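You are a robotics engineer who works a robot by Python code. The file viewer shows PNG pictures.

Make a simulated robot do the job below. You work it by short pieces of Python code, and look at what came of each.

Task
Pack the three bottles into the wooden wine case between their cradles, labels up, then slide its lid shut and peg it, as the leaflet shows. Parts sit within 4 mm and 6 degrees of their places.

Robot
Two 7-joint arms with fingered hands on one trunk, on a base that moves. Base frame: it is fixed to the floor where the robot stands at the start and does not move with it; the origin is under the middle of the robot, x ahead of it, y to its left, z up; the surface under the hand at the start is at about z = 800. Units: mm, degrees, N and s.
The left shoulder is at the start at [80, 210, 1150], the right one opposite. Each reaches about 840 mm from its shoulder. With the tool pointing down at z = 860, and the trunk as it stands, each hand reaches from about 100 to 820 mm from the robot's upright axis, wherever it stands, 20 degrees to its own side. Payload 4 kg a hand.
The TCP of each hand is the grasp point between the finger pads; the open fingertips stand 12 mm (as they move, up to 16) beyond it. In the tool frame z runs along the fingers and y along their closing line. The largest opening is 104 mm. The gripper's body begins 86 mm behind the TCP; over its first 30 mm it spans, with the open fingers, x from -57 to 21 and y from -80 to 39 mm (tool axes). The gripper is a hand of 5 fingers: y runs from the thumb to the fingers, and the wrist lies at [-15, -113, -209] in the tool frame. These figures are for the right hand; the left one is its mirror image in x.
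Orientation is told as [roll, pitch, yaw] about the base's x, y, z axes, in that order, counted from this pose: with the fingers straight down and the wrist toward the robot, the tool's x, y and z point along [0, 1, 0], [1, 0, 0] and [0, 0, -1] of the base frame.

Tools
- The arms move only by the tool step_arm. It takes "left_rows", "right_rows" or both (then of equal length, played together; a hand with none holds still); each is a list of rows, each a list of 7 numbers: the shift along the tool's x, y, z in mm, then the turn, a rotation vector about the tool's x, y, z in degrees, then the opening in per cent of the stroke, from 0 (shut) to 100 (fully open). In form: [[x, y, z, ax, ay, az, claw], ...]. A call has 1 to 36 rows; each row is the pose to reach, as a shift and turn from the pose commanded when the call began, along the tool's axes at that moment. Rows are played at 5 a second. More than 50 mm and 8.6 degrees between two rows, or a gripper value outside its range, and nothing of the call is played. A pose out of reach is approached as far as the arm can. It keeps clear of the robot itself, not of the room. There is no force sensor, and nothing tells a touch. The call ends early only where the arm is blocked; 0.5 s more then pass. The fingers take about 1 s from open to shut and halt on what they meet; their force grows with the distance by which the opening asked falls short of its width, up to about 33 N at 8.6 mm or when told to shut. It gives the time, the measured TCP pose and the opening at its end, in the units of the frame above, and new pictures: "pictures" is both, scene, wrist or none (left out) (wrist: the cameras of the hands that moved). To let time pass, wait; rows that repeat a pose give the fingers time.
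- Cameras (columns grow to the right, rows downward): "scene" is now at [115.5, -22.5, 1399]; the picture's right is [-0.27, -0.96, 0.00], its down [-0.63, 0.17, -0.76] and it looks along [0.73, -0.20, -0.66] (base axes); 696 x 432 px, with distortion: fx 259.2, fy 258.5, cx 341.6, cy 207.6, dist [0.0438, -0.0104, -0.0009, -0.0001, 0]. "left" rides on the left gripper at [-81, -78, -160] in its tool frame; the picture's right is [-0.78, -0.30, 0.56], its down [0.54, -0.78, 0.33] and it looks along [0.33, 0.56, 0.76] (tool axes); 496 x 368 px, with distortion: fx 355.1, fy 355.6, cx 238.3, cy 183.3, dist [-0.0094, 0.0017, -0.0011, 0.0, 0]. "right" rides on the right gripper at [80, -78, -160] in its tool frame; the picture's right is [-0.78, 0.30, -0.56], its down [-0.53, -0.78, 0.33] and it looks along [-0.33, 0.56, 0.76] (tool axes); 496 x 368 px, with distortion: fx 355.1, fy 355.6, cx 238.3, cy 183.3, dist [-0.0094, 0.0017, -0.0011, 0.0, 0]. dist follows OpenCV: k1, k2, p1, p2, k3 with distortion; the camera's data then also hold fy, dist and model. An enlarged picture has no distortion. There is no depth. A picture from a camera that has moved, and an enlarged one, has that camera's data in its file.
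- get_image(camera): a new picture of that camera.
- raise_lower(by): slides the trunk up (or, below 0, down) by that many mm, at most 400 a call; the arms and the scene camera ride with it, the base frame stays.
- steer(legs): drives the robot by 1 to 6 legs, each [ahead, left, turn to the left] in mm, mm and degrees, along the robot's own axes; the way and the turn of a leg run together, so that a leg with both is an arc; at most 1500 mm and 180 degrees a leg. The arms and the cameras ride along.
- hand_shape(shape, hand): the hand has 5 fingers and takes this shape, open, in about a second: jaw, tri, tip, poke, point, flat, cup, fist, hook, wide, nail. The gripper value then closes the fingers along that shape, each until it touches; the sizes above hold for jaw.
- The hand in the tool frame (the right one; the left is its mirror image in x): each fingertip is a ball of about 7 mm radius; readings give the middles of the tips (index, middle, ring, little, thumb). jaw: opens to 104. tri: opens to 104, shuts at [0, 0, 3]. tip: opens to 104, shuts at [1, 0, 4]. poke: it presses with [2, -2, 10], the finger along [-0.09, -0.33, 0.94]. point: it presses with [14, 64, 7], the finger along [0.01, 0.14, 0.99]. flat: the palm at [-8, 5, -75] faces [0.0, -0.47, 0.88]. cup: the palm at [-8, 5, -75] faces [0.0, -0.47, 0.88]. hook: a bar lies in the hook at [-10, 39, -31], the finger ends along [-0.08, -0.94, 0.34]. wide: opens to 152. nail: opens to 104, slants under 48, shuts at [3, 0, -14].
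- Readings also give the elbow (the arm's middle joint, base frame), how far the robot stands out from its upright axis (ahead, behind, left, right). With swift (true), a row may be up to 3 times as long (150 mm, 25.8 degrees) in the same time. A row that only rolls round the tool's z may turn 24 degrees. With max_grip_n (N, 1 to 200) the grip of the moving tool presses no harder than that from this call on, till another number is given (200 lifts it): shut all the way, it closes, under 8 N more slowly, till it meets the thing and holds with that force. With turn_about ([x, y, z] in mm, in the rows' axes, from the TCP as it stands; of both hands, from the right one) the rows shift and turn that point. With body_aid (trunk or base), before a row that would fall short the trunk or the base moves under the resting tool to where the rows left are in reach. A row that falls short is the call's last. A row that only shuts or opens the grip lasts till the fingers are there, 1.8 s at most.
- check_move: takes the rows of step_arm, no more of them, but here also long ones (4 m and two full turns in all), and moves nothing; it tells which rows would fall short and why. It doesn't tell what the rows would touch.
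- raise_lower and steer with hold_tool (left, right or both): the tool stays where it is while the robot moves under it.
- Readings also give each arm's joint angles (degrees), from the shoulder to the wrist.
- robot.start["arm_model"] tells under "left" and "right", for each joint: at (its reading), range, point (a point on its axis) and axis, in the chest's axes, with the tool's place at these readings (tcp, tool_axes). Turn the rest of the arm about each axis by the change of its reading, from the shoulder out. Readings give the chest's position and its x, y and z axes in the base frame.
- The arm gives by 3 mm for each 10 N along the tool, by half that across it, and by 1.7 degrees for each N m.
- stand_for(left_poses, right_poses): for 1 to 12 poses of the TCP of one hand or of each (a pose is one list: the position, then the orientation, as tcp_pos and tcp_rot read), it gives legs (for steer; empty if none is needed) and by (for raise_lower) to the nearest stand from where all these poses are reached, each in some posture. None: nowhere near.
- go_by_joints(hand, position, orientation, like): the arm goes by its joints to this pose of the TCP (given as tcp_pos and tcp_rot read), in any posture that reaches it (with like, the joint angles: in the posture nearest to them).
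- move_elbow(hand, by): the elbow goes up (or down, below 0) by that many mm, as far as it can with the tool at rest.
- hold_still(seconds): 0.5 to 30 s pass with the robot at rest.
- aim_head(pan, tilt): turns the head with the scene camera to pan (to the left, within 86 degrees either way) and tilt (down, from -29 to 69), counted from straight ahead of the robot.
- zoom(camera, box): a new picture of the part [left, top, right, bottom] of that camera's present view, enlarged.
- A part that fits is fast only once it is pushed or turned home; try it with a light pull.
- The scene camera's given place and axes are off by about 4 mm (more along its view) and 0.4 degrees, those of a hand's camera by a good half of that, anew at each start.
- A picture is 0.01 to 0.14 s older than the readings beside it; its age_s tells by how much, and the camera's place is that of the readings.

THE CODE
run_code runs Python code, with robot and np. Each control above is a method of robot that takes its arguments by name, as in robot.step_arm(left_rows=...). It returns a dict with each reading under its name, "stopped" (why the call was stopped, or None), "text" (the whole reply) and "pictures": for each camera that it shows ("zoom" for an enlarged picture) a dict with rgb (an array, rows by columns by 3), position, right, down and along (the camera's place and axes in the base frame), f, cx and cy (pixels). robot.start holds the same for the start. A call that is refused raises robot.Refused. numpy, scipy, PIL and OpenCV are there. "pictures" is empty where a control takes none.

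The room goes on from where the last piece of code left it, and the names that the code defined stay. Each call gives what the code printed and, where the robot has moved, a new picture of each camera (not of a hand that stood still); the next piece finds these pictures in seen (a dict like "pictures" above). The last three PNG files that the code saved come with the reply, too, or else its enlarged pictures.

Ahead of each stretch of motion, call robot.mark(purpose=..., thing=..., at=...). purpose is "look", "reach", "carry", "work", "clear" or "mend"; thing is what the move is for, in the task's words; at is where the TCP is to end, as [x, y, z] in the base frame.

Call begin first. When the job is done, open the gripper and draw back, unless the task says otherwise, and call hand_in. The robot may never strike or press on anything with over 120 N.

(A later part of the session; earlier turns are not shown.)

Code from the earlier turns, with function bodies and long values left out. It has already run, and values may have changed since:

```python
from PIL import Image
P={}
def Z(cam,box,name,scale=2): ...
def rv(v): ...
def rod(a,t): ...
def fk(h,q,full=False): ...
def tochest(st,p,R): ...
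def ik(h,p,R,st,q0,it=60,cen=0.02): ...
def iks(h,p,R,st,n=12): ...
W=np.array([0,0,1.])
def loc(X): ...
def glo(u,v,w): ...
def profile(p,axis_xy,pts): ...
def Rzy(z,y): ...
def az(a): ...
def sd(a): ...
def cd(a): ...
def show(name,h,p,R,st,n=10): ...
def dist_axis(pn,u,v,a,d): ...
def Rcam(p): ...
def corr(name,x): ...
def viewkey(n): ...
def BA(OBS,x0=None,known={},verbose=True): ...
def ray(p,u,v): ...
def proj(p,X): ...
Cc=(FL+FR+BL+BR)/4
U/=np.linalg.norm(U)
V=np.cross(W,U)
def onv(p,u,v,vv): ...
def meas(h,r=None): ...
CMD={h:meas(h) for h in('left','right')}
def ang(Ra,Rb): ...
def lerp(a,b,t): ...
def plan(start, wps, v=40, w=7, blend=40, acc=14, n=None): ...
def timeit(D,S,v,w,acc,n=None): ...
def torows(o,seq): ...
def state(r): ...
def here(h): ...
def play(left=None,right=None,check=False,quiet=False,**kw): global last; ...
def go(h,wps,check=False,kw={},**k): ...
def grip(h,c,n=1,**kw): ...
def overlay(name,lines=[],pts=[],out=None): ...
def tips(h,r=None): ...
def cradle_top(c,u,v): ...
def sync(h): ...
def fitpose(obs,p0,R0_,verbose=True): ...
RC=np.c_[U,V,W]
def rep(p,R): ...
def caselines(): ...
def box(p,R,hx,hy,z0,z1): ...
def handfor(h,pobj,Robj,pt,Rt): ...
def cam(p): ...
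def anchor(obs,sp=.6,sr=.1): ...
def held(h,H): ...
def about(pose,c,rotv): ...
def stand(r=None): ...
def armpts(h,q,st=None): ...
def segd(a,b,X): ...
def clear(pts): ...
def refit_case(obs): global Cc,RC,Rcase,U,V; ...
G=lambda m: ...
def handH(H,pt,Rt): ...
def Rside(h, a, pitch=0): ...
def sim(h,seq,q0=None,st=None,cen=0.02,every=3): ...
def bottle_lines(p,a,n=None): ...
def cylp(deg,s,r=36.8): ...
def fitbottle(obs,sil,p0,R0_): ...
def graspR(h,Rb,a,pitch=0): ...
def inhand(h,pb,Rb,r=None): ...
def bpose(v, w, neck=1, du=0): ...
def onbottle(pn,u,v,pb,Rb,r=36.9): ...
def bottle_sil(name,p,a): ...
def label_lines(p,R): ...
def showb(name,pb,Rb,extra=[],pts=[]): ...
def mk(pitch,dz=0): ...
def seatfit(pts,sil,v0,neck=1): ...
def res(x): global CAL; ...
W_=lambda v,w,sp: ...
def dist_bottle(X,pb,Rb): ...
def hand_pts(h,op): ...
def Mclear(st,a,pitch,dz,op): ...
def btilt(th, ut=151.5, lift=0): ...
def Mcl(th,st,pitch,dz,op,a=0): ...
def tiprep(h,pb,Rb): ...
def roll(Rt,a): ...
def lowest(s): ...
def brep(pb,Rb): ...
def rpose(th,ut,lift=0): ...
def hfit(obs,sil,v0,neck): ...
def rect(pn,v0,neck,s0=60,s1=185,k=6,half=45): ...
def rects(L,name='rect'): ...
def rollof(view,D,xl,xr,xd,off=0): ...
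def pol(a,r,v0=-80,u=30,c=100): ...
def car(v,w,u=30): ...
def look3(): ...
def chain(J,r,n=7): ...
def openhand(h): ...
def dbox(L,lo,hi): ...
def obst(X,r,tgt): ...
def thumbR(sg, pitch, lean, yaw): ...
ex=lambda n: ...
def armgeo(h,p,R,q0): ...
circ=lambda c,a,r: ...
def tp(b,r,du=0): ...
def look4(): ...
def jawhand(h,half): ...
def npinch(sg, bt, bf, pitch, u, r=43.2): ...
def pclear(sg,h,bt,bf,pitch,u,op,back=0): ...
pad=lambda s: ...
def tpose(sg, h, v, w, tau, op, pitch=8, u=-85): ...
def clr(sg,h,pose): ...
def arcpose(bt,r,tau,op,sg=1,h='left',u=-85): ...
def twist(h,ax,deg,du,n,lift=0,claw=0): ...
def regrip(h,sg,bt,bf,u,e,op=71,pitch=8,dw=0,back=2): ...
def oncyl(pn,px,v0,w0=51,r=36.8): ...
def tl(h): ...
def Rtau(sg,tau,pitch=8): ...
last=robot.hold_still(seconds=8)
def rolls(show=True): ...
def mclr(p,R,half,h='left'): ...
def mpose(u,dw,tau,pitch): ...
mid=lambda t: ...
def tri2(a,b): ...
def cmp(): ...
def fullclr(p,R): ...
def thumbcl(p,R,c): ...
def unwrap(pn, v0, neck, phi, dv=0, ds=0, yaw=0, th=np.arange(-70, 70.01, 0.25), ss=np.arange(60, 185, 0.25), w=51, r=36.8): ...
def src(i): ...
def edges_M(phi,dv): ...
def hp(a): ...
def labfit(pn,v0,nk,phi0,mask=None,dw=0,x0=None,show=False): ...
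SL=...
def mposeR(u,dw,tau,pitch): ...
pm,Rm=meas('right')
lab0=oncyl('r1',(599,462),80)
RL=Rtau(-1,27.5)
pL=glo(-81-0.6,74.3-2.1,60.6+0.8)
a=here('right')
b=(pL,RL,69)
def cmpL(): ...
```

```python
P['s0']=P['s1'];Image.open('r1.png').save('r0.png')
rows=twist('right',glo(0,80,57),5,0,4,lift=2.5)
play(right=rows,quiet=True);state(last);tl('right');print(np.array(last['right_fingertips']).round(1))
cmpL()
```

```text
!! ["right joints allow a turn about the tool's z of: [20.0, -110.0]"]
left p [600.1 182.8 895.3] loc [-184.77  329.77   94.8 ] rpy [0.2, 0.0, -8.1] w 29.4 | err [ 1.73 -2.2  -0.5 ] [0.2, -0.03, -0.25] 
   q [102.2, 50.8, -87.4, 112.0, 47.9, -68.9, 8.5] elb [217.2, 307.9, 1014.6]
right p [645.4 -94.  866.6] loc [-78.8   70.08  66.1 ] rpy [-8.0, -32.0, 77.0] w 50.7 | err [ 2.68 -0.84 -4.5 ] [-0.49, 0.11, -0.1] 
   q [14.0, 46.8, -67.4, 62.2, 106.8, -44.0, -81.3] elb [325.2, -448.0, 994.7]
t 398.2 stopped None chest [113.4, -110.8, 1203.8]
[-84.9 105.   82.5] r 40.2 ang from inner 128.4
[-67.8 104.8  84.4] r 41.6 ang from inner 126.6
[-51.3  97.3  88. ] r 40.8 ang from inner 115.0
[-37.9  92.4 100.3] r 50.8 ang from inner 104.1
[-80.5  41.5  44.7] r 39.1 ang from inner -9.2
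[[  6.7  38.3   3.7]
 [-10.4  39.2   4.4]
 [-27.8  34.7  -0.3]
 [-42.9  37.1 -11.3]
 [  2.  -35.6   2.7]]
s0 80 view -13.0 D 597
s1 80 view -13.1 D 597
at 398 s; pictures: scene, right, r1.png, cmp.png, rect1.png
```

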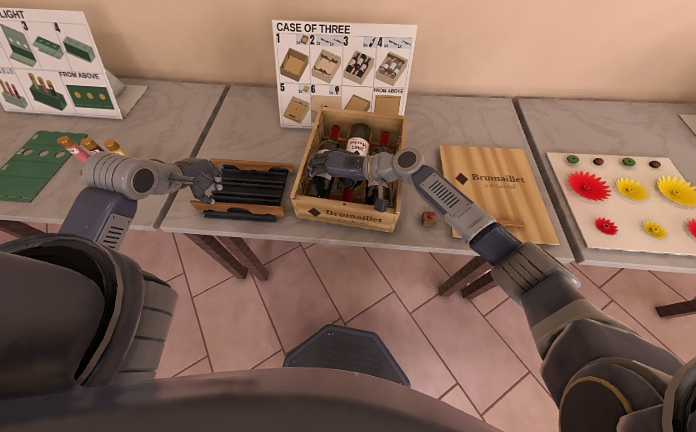

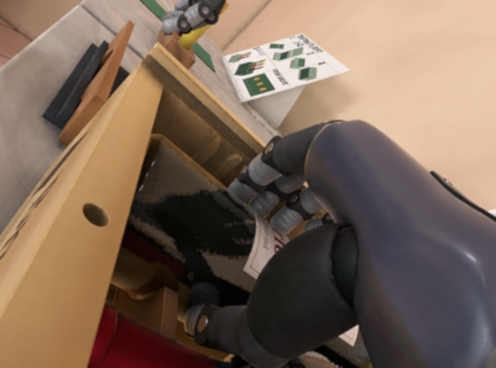

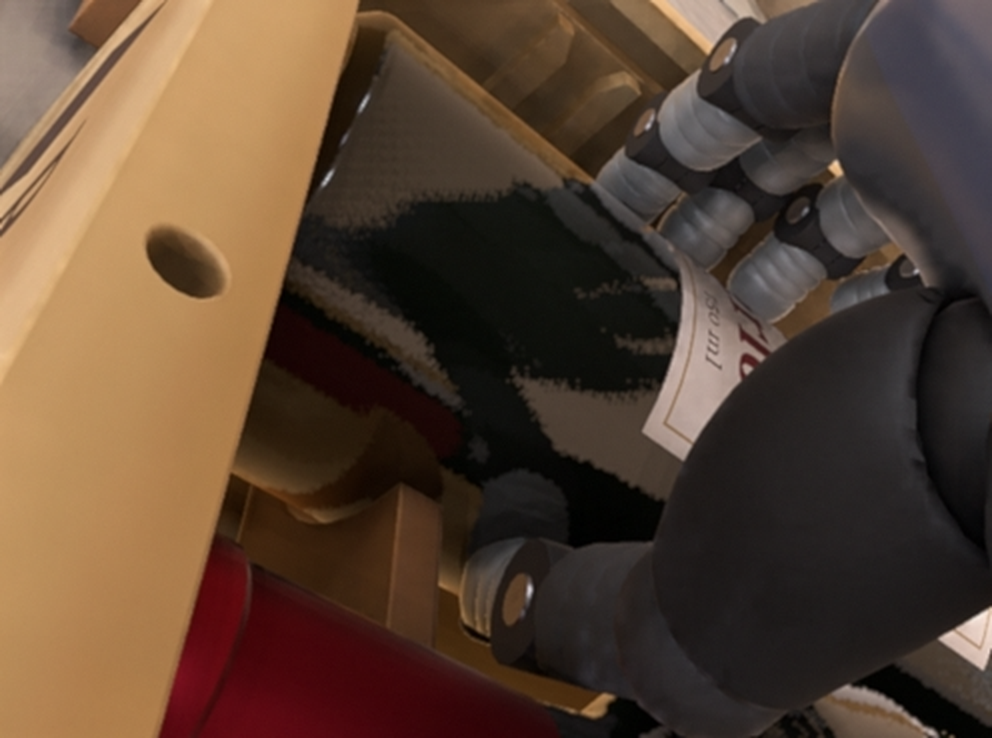

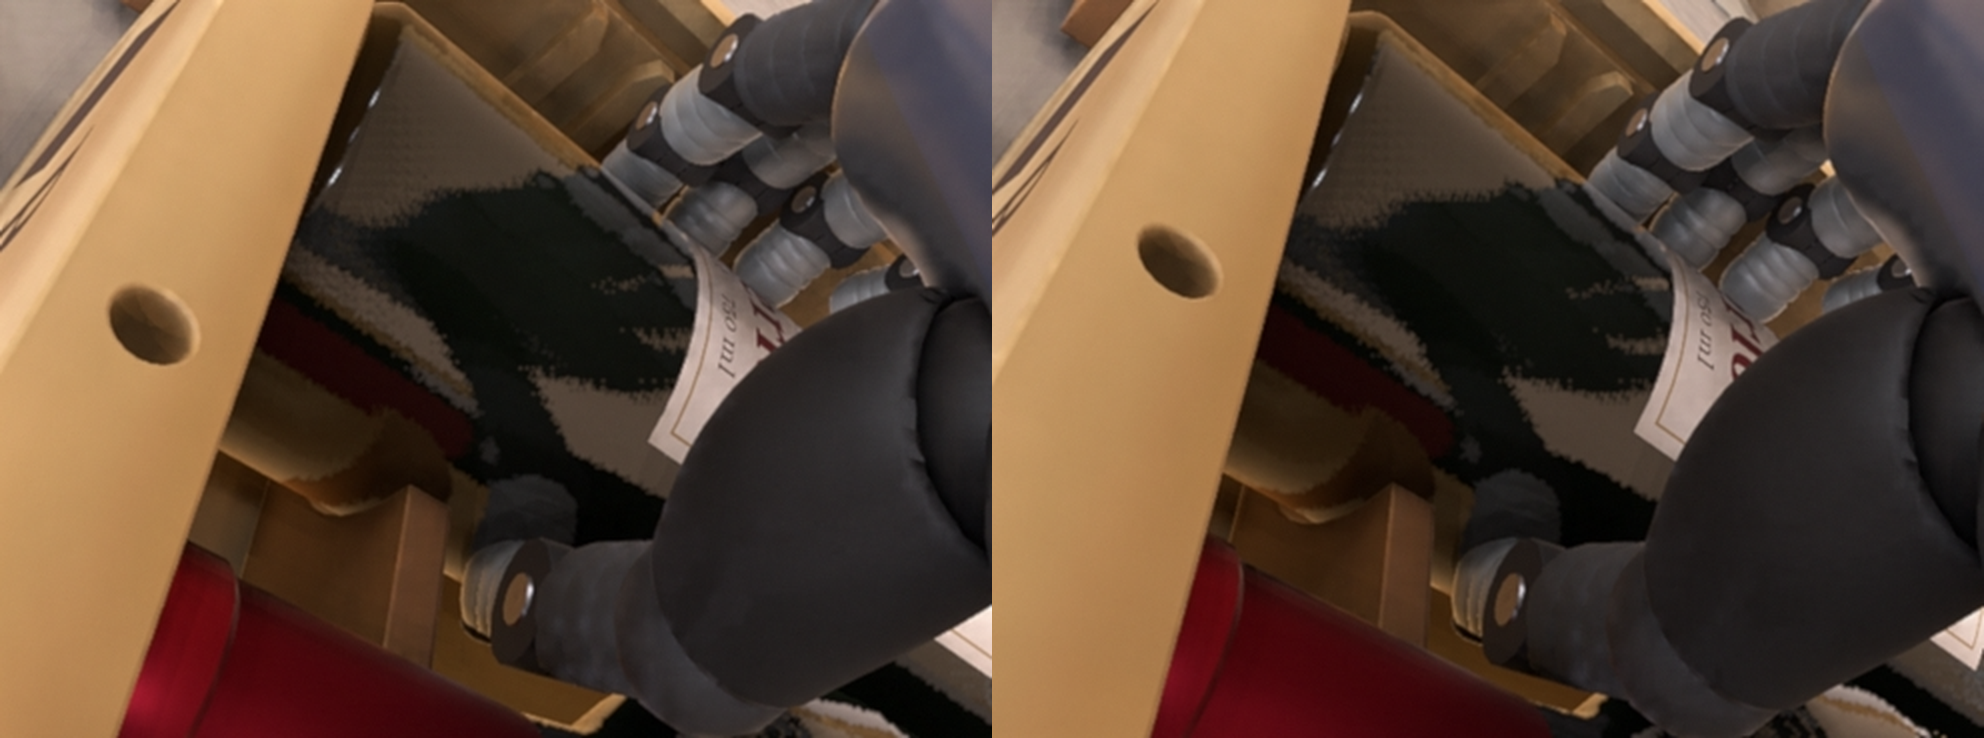

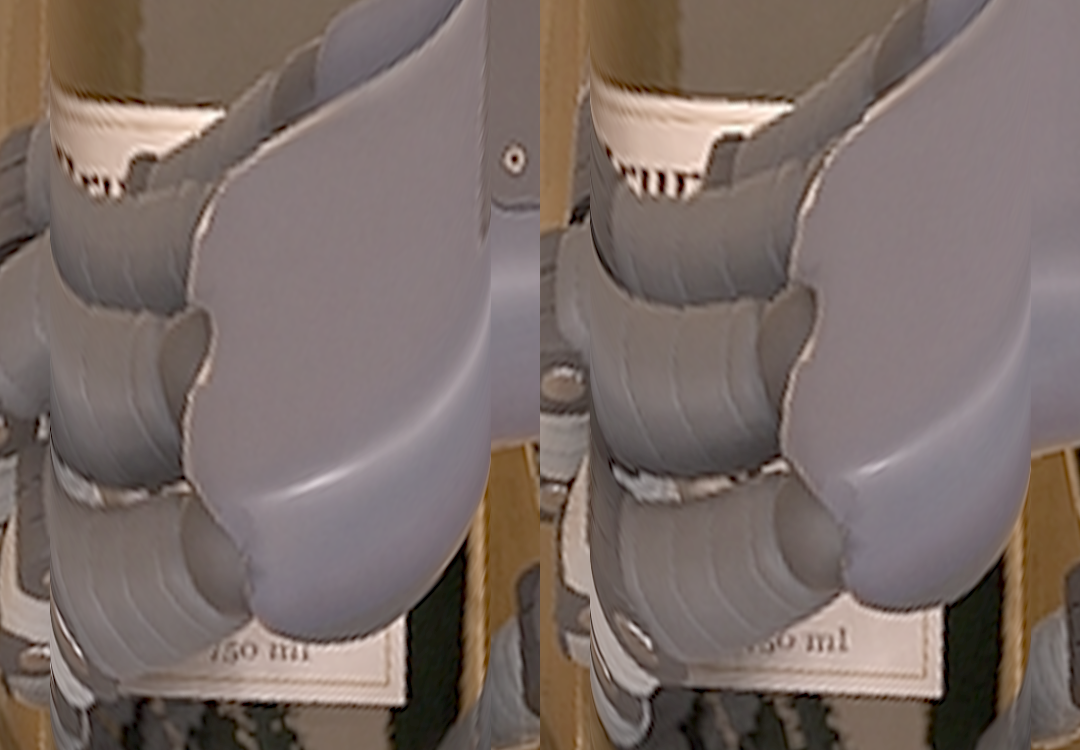

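```python
RL=Rtau(-1,25.3);pL=glo(-81.3,72.4,60.4)
a=here('right');a=(a[0]-W*5,a[1],68);b=(pL,RL,69)
play(right=[(a[0]+W*1,a[1],0),a,a,lerp(a,b,.4),lerp(a,b,.8),b,b]+[(pL,RL,0)]*4,quiet=True);state(last);tl('right');print(np.array(last['right_fingertips']).round(1))
Z('scene',[290,130,410,230],'s0');Z('right',[76,130,316,368],'r0')
play(right=[(pL-V*1.5,RL,0),(pL-V*3+W*1,RL,0),(pL-V*4.2+W*3,RL,0),(pL-V*4.8+W*5.5,RL,0),(pL-V*5+W*8,RL,0)],quiet=True);state(last);tl('right');print(np.array(last['right_fingertips']).round(1))
cmpL()
```

```text
!! ["right joints allow a turn about the tool's z of: [20.0, -90.0]"]
left p [599.6 182.8 895.4] loc [-185.26  329.66   94.9 ] rpy [0.2, 0.0, -8.1] w 29.4 | err [ 1.23 -2.2  -0.4 ] [0.2, -0.03, -0.25] 
   q [102.2, 50.6, -87.5, 111.8, 47.7, -68.8, 8.5] elb [217.2, 307.9, 1014.6]
right p [646.3 -92.2 862. ] loc [-78.32  72.03  61.5 ] rpy [-8.1, -25.5, 77.2] w 53.8 | err [ 2.82 -1.02  1.1 ] [0.17, -0.13, 0.06] 
   q [12.8, 51.7, -72.6, 62.6, 102.3, -42.1, -72.6] elb [343.4, -451.6, 1014.1]
t 401.4 stopped None chest [111.8, -110.2, 1204.0]
[-84.  112.   75.2] r 40.1 ang from inner 142.9
[-66.8 110.2  76.1] r 39.3 ang from inner 140.2
[-51.5 105.   80.9] r 39.0 ang from inner 129.9
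[-37.7  96.   93.1] r 45.0 ang from inner 110.9
[-77.6  41.7  44.3] r 38.9 ang from inner -9.9
[[  6.2  42.    4. ]
 [-11.   40.7   4.8]
 [-27.1  38.1   0.5]
 [-42.8  35.2 -12.3]
 [ -0.3 -34.8   2.5]]
!! ["right joints allow a turn about the tool's z of: [20.0, -110.0]"]
left p [600.2 183.8 894.2] loc [-184.89  330.77   93.7 ] rpy [0.2, 0.1, -8.1] w 29.4 | err [ 1.83 -1.2  -1.6 ] [0.21, 0.07, -0.25] 
   q [102.3, 50.6, -87.5, 112.0, 47.7, -68.9, 8.5] elb [217.2, 307.9, 1014.6]
right p [645.6 -92.8 864.8] loc [-78.87  71.29  64.3 ] rpy [-7.9, -25.1, 77.3] w 52.2 | err [ 3.24  3.25 -4.1 ] [-0.17, 0.13, 0.25] 
   q [13.6, 51.8, -72.8, 63.5, 101.8, -42.7, -71.8] elb [342.1, -452.3, 1013.4]
t 402.6 stopped None chest [115.3, -109.1, 1203.6]
[-84.9 108.9  76.9] r 38.8 ang from inner 138.1
[-68.1 108.9  79.2] r 40.3 ang from inner 135.6
[-52.1 104.5  83.4] r 40.6 ang from inner 127.1
[-38.3  95.6  95.6] r 47.3 ang from inner 109.3
[-78.1  40.8  47.3] r 39.4 ang from inner -5.3
[[  6.5  39.4   3.7]
 [-10.5  40.3   3.9]
 [-27.1  38.1   0.5]
 [-42.8  35.2 -12.3]
 [ -0.3 -34.8   2.5]]
s0 80 view -13.0 D 599
s1 80 view -12.9 D 598
at 403 s; pictures: scene, right, r1.png, cmp.png, rect1.png
```

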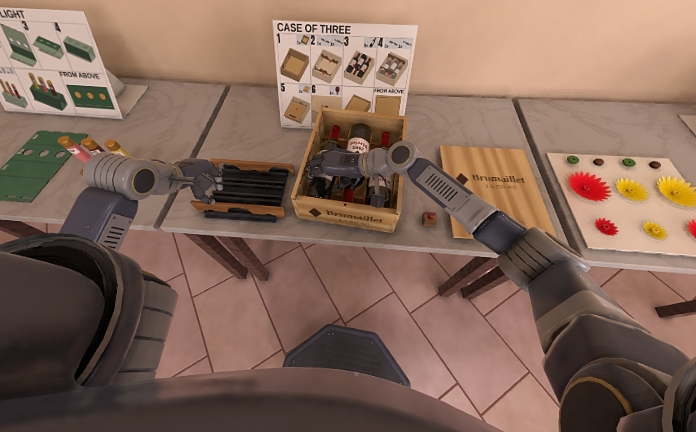

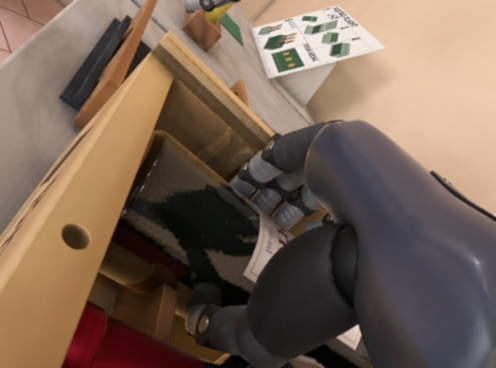

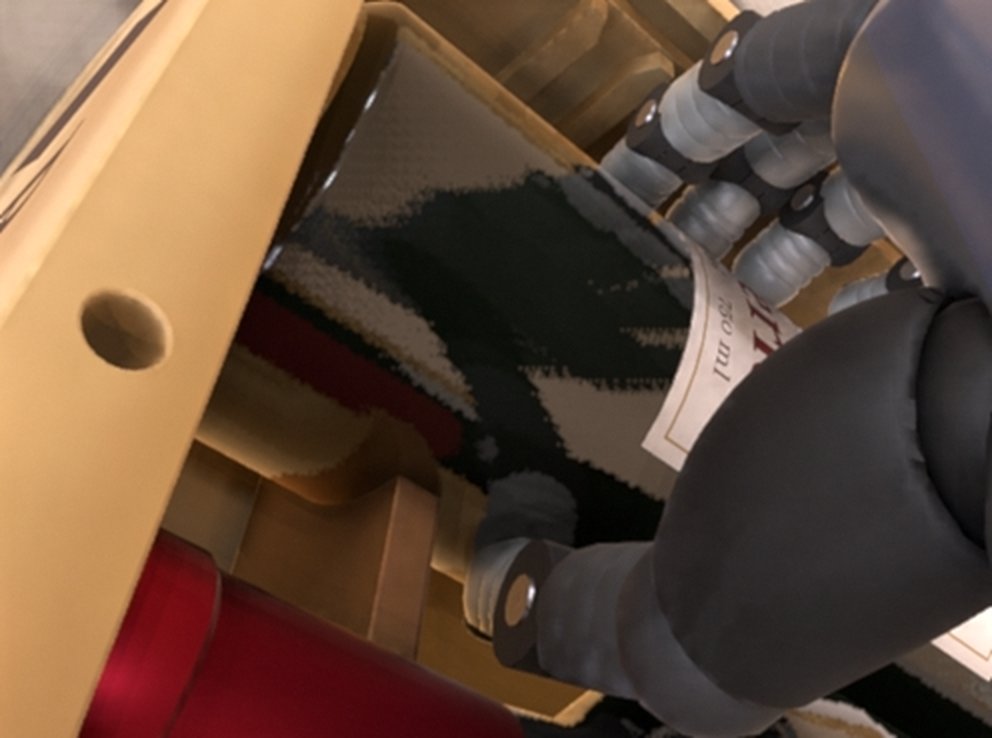

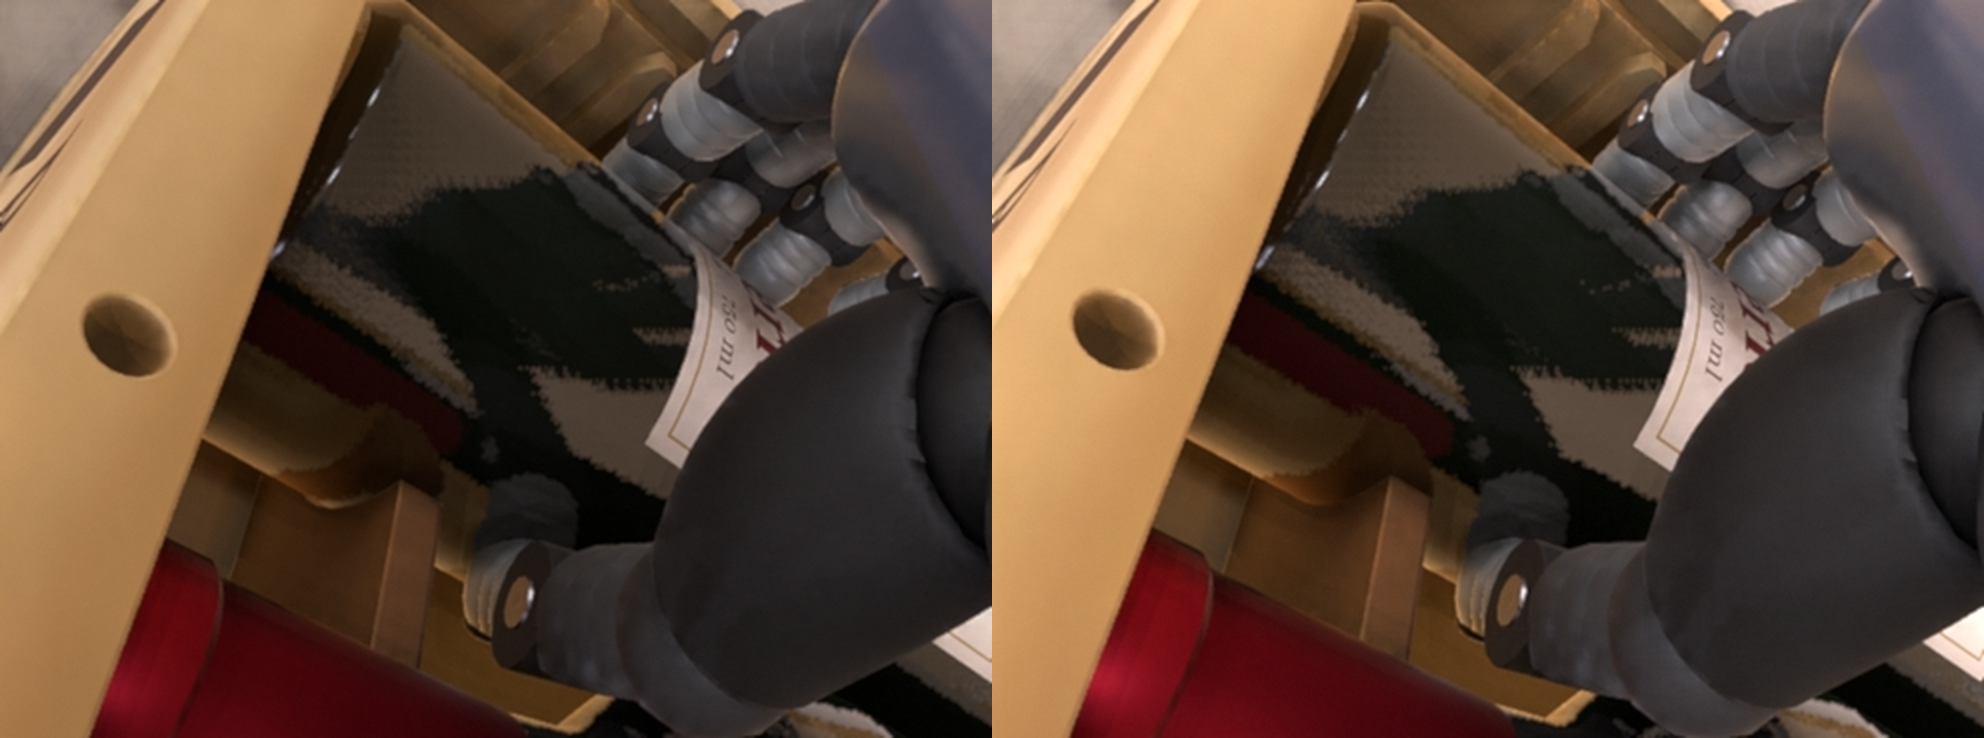

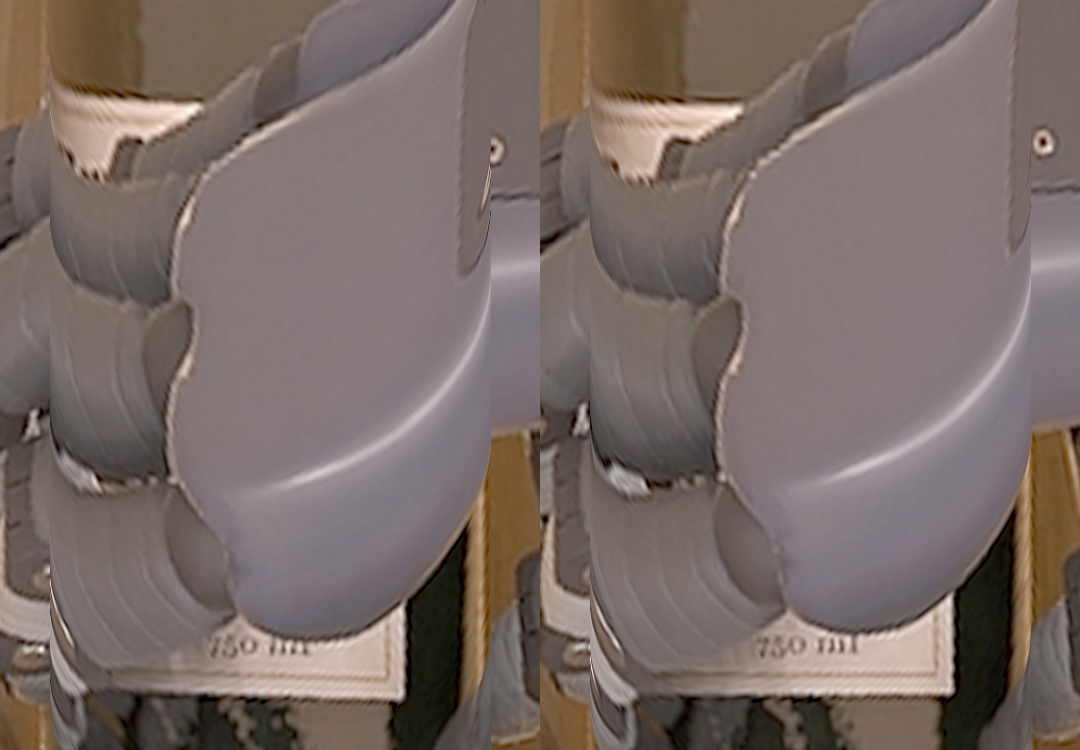

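```python
P['s0']=P['s1'];Image.open('r1.png').save('r0.png')
pa,Ra=CMD['right']
play(right=[(pa+W*2.2+V*.5-U*.5,Ra,0),(pa+W*4.2+V*1.2-U*1,Ra,0)],quiet=True);state(last);tl('right');print(np.array(last['right_fingertips']).round(1))
cmpL()
```

```text
!! ["right joints allow a turn about the tool's z of: [20.0, -110.0]"]
left p [601.2 183.  894.6] loc [-183.74  330.21   94.1 ] rpy [0.2, 0.1, -8.1] w 29.4 | err [ 2.83 -2.   -1.2 ] [0.21, 0.07, -0.25] 
   q [102.2, 50.6, -87.5, 112.0, 47.7, -68.9, 8.6] elb [217.2, 307.9, 1014.6]
right p [644.3 -93.7 867.7] loc [-79.94  70.12  67.2 ] rpy [-8.0, -24.9, 77.3] w 50.6 | err [ 2.64  0.96 -5.4 ] [-0.39, 0.09, 0.2] 
   q [13.7, 52.1, -73.1, 64.2, 101.1, -42.6, -70.7] elb [347.7, -452.2, 1015.0]
t 403.4 stopped None chest [115.2, -109.5, 1203.7]
[-85.5 107.   78.9] r 38.8 ang from inner 134.0
[-68.4 106.5  81.2] r 40.2 ang from inner 131.3
[-53.6 100.5  85.1] r 39.8 ang from inner 121.0
[-39.4  94.6  98.5] r 49.7 ang from inner 107.1
[-79.2  39.6  50.3] r 40.4 ang from inner -0.9
[[  6.1  38.4   4.1]
 [-11.2  38.9   4.2]
 [-26.7  35.    0.2]
 [-42.8  35.2 -12.3]
 [ -0.3 -34.8   2.5]]
s0 80 view -12.9 D 598
s1 80 view -12.9 D 598
at 403 s; pictures: scene, r1.png, cmp.png, rect1.png
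```

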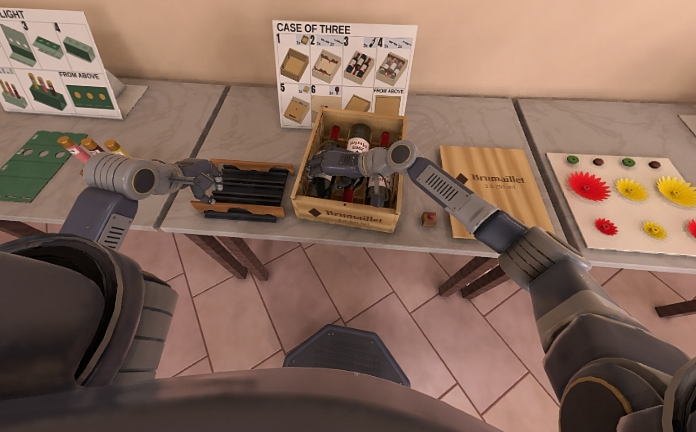

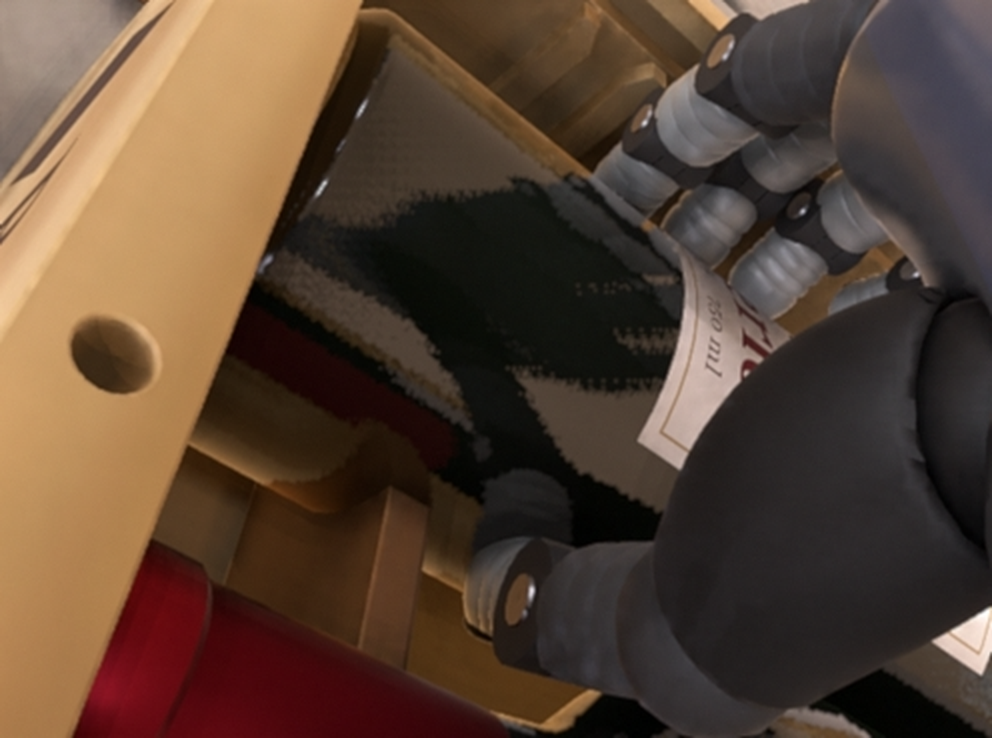

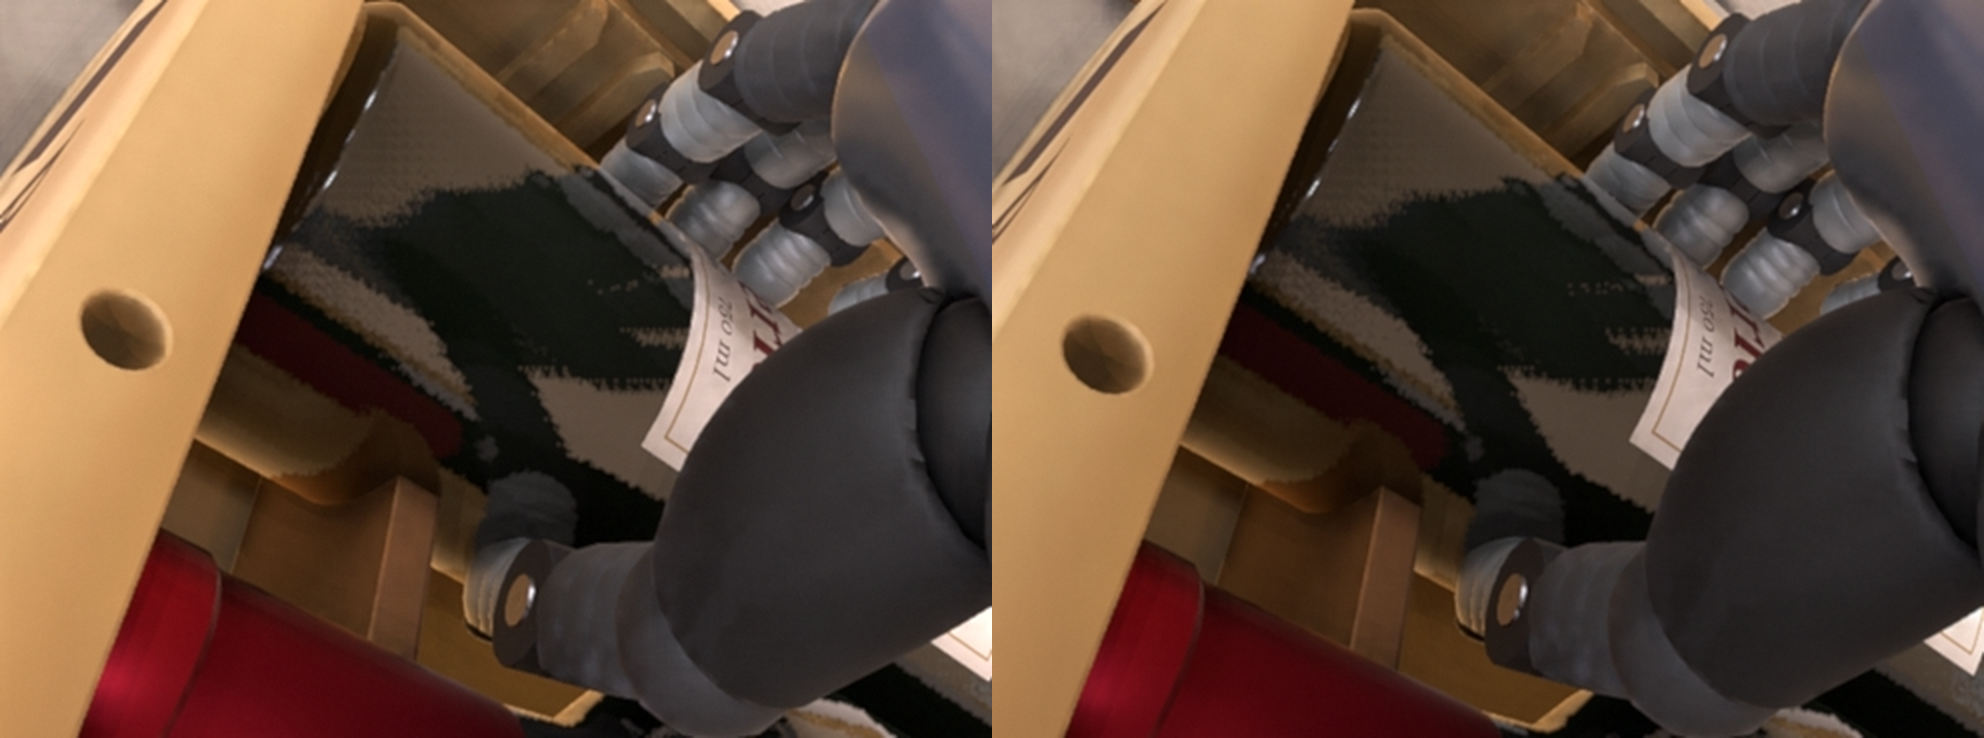

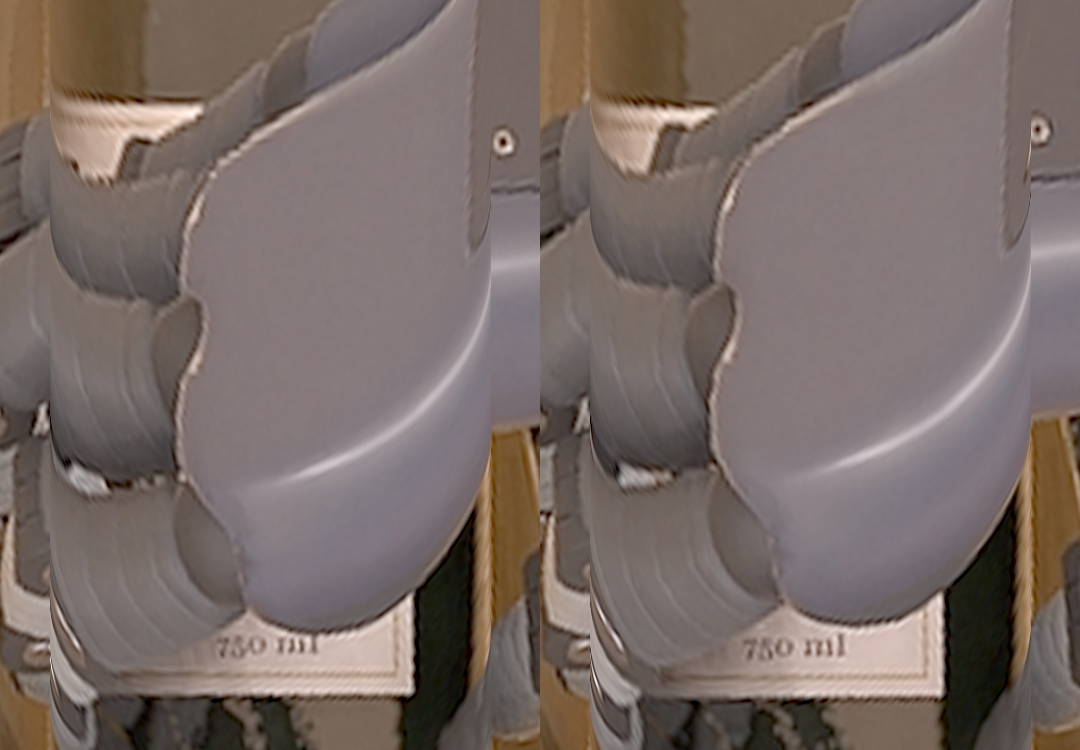

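```python
P['s0']=P['s1'];Image.open('r1.png').save('r0.png')
rows=twist('right',glo(0,78.8,59.7),3.5,0,3,lift=0.5);rows=[(p+V*.8*(i+1)/3,R,c) for i,(p,R,c) in enumerate(rows)]
play(right=rows,quiet=True);state(last);tl('right');print(np.array(last['right_fingertips']).round(1))
cmpL()
```

```text
!! ["right joints allow a turn about the tool's z of: [20.0, -110.0]"]
left p [601.1 183.  894.6] loc [-183.84  330.19   94.1 ] rpy [0.2, 0.1, -8.1] w 29.4 | err [ 2.73 -2.   -1.2 ] [0.21, 0.07, -0.25] 
   q [102.2, 50.6, -87.5, 111.9, 47.7, -68.8, 8.5] elb [217.2, 307.9, 1014.6]
right p [644.9 -92.7 867.2] loc [-79.58  71.23  66.7 ] rpy [-8.0, -28.7, 76.7] w 49.8 | err [ 3.24  1.93 -5.75] [-0.1, 0.02, -0.4] 
   q [14.4, 49.1, -70.6, 63.9, 103.7, -42.7, -75.6] elb [328.7, -450.7, 1001.2]
t 404.4 stopped None chest [115.2, -109.5, 1203.4]
[-86.4 106.7  80.7] r 39.9 ang from inner 132.0
[-67.6 105.2  82.5] r 40.4 ang from inner 128.7
[-52.9  99.9  86.5] r 40.7 ang from inner 119.3
[-38.8  93.1  99.5] r 50.3 ang from inner 105.1
[-80.   41.1  46.4] r 39.2 ang from inner -6.8
[[  7.7  37.8   3.7]
 [-11.3  37.5   4.1]
 [-26.7  34.8   0.2]
 [-42.8  35.2 -12.3]
 [  0.7 -36.2   3.3]]
s0 80 view -12.9 D 598
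s1 80 view -13.0 D 598
at 404 s; pictures: scene, right, r1.png, cmp.png, rect1.png
```

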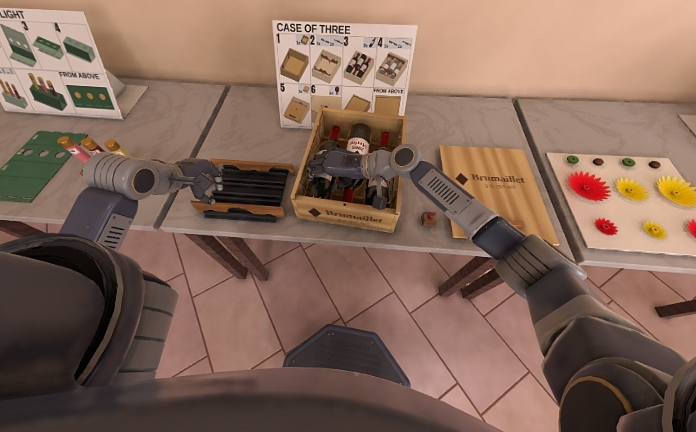

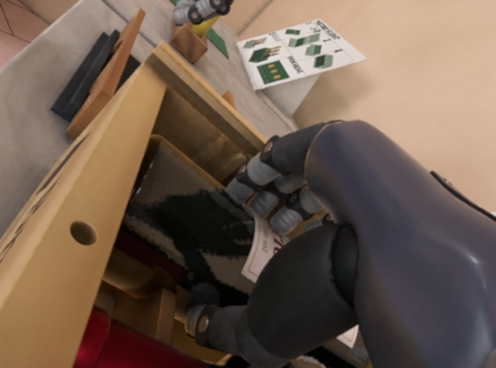

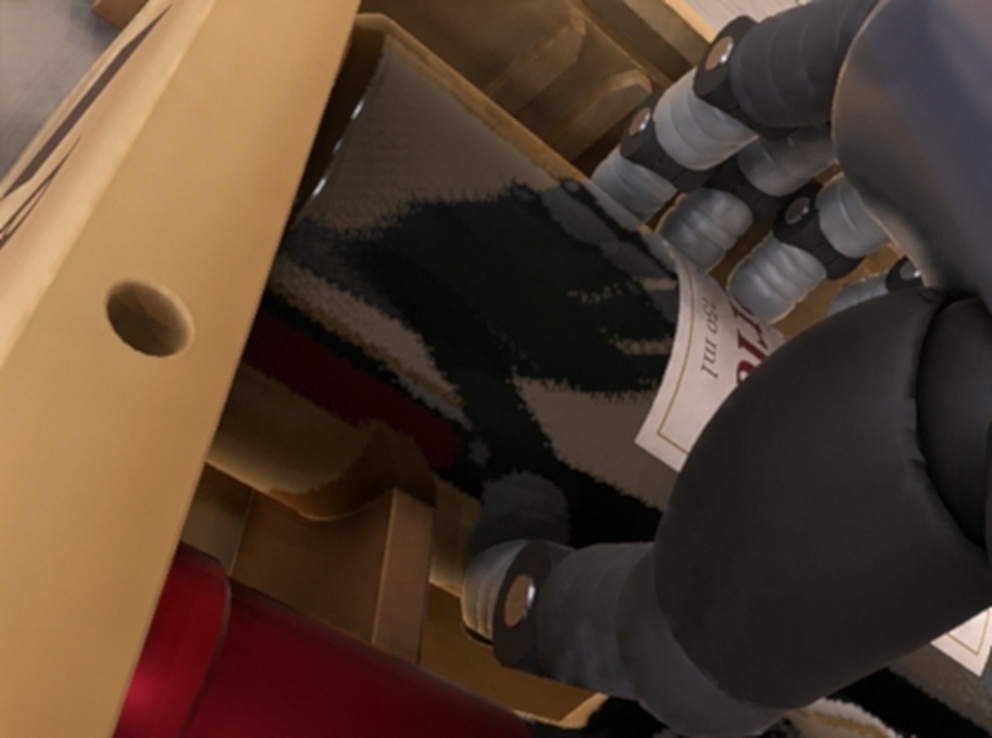

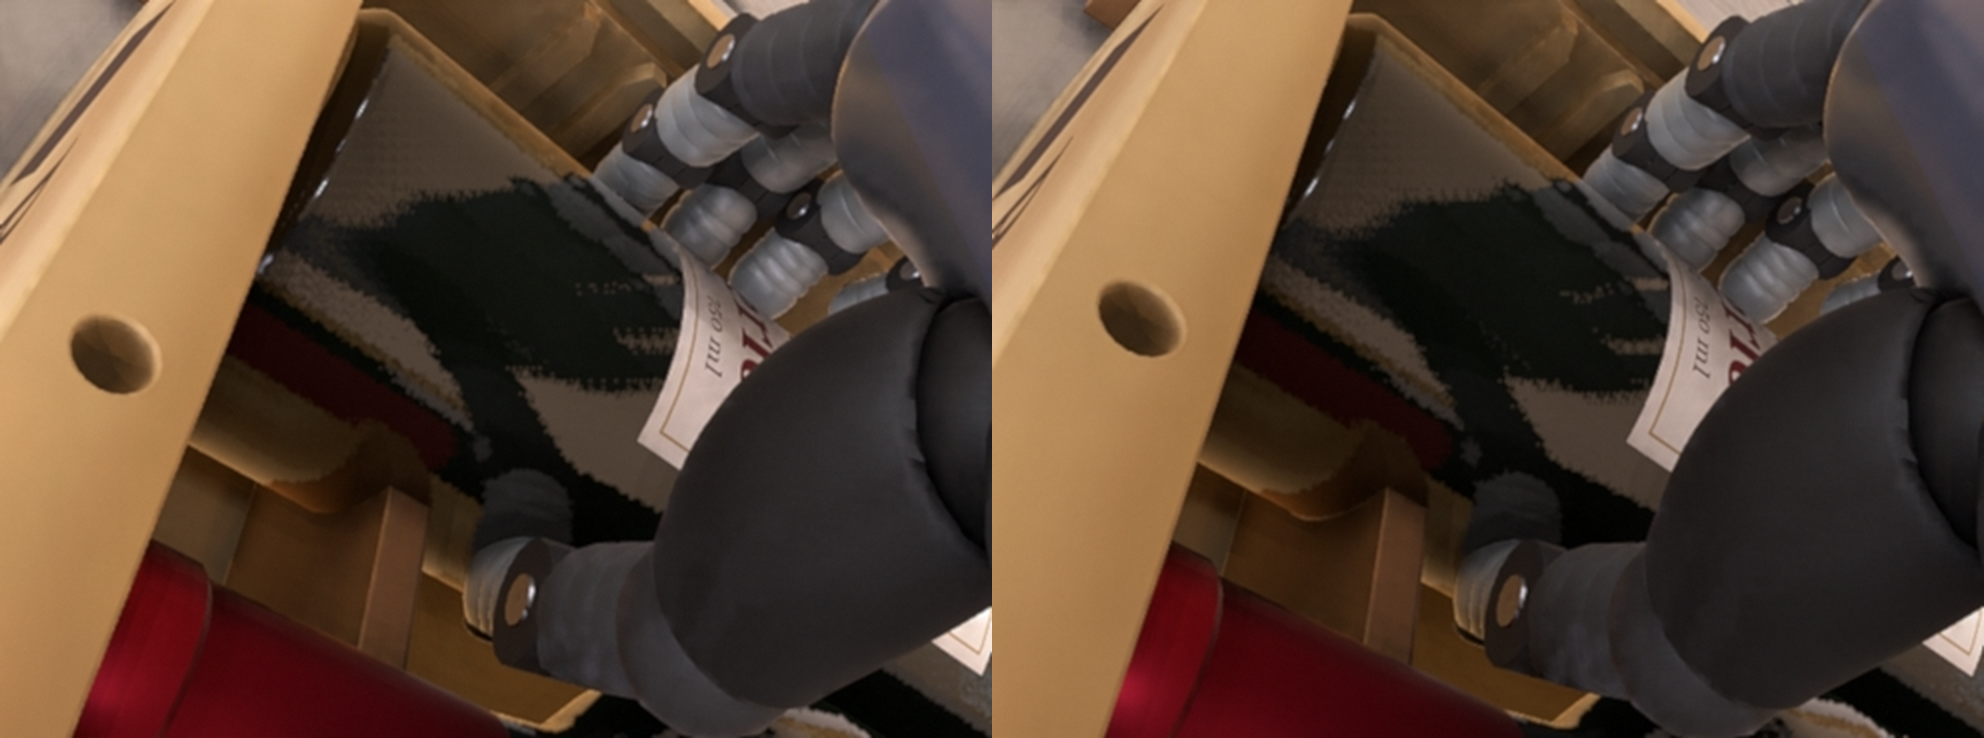

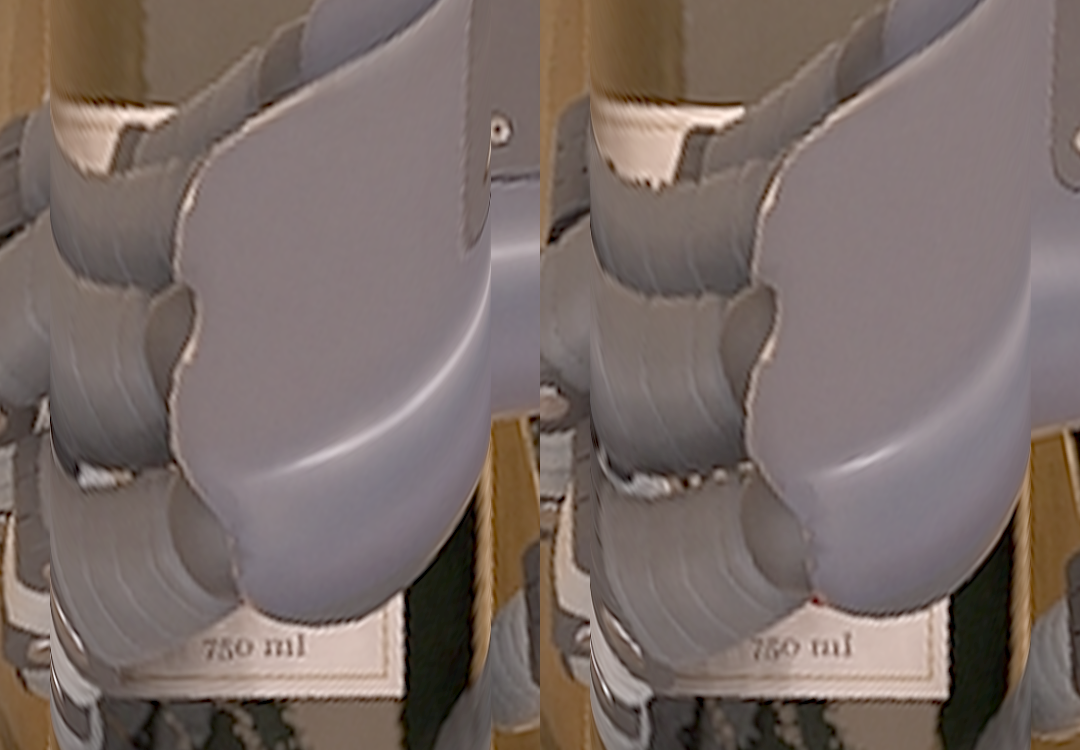

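```python
P['s0']=P['s1'];Image.open('r1.png').save('r0.png')
rows=twist('right',glo(0,78.5,59.7),5,-0.5,4,lift=0.7);rows=[(p-V*.6*(i+1)/4,R,c) for i,(p,R,c) in enumerate(rows)]
play(right=rows,quiet=True);state(last);tl('right');print(np.array(last['right_fingertips']).round(1))
cmpL()
def fullclrR(p,R,half=37):
    X,r,idx=jawhand('right',half);X=(X+np.array([0,1.0,0])*(idx<5)[:,None])@R.T+p;L=(X-Cc)@RC;o=obst(X,r,None)
    dM=dist_bottle(X,*bpose(0,51,-1))-r
    return dict(M=[round(float(dM[idx==i].min()),1) for i in(0,5,6)],R=round(o['R']),front=round(o['front']),side=round(o['side']))
pm,Rm=meas('right')
for d in(0,2,3,4):print(d,fullclrR(pm-W*d,Rm))
```

```text
!! ["right joints allow a turn about the tool's z of: [20.0, -110.0]"]
left p [601.  183.  894.6] loc [-183.94  330.17   94.1 ] rpy [0.2, 0.1, -8.1] w 29.4 | err [ 2.63 -2.   -1.2 ] [0.21, 0.07, -0.25] 
   q [102.2, 50.6, -87.5, 111.9, 47.7, -68.8, 8.5] elb [217.2, 307.9, 1014.6]
right p [644.5 -93.2 867.6] loc [-79.85  70.66  67.1 ] rpy [-7.9, -33.9, 77.2] w 49.6 | err [ 3.7   2.95 -5.14] [0.12, 0.06, 0.16] 
   q [14.4, 45.5, -66.2, 62.0, 108.5, -44.8, -83.9] elb [319.0, -444.1, 986.4]
t 405.4 stopped None chest [115.0, -109.7, 1203.4]
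[-85.2 105.   85.3] r 42.5 ang from inner 126.1
[-68.2 103.2  85.9] r 41.9 ang from inner 123.6
[-53.2  97.3  89.4] r 42.1 ang from inner 114.2
[-39.2  89.9 101.7] r 51.7 ang from inner 101.0
[-80.1  43.   43.9] r 37.7 ang from inner -10.8
[[  5.8  38.7   3.3]
 [-11.3  37.5   4.1]
 [-27.   34.5   0. ]
 [-42.8  35.2 -12.3]
 [  0.8 -35.9   3.7]]
s0 80 view -13.0 D 598
s1 80 view -13.0 D 598
0 {'M': [2.8, 32.9, 90.0], 'R': 30, 'front': 28, 'side': 11}
2 {'M': [1.7, 31.0, 88.5], 'R': 28, 'front': 26, 'side': 11}
3 {'M': [1.2, 30.1, 87.7], 'R': 27, 'front': 25, 'side': 11}
4 {'M': [0.7, 29.2, 87.0], 'R': 26, 'front': 24, 'side': 11}
at 405 s; pictures: scene, right, r1.png, cmp.png, rect1.png
```

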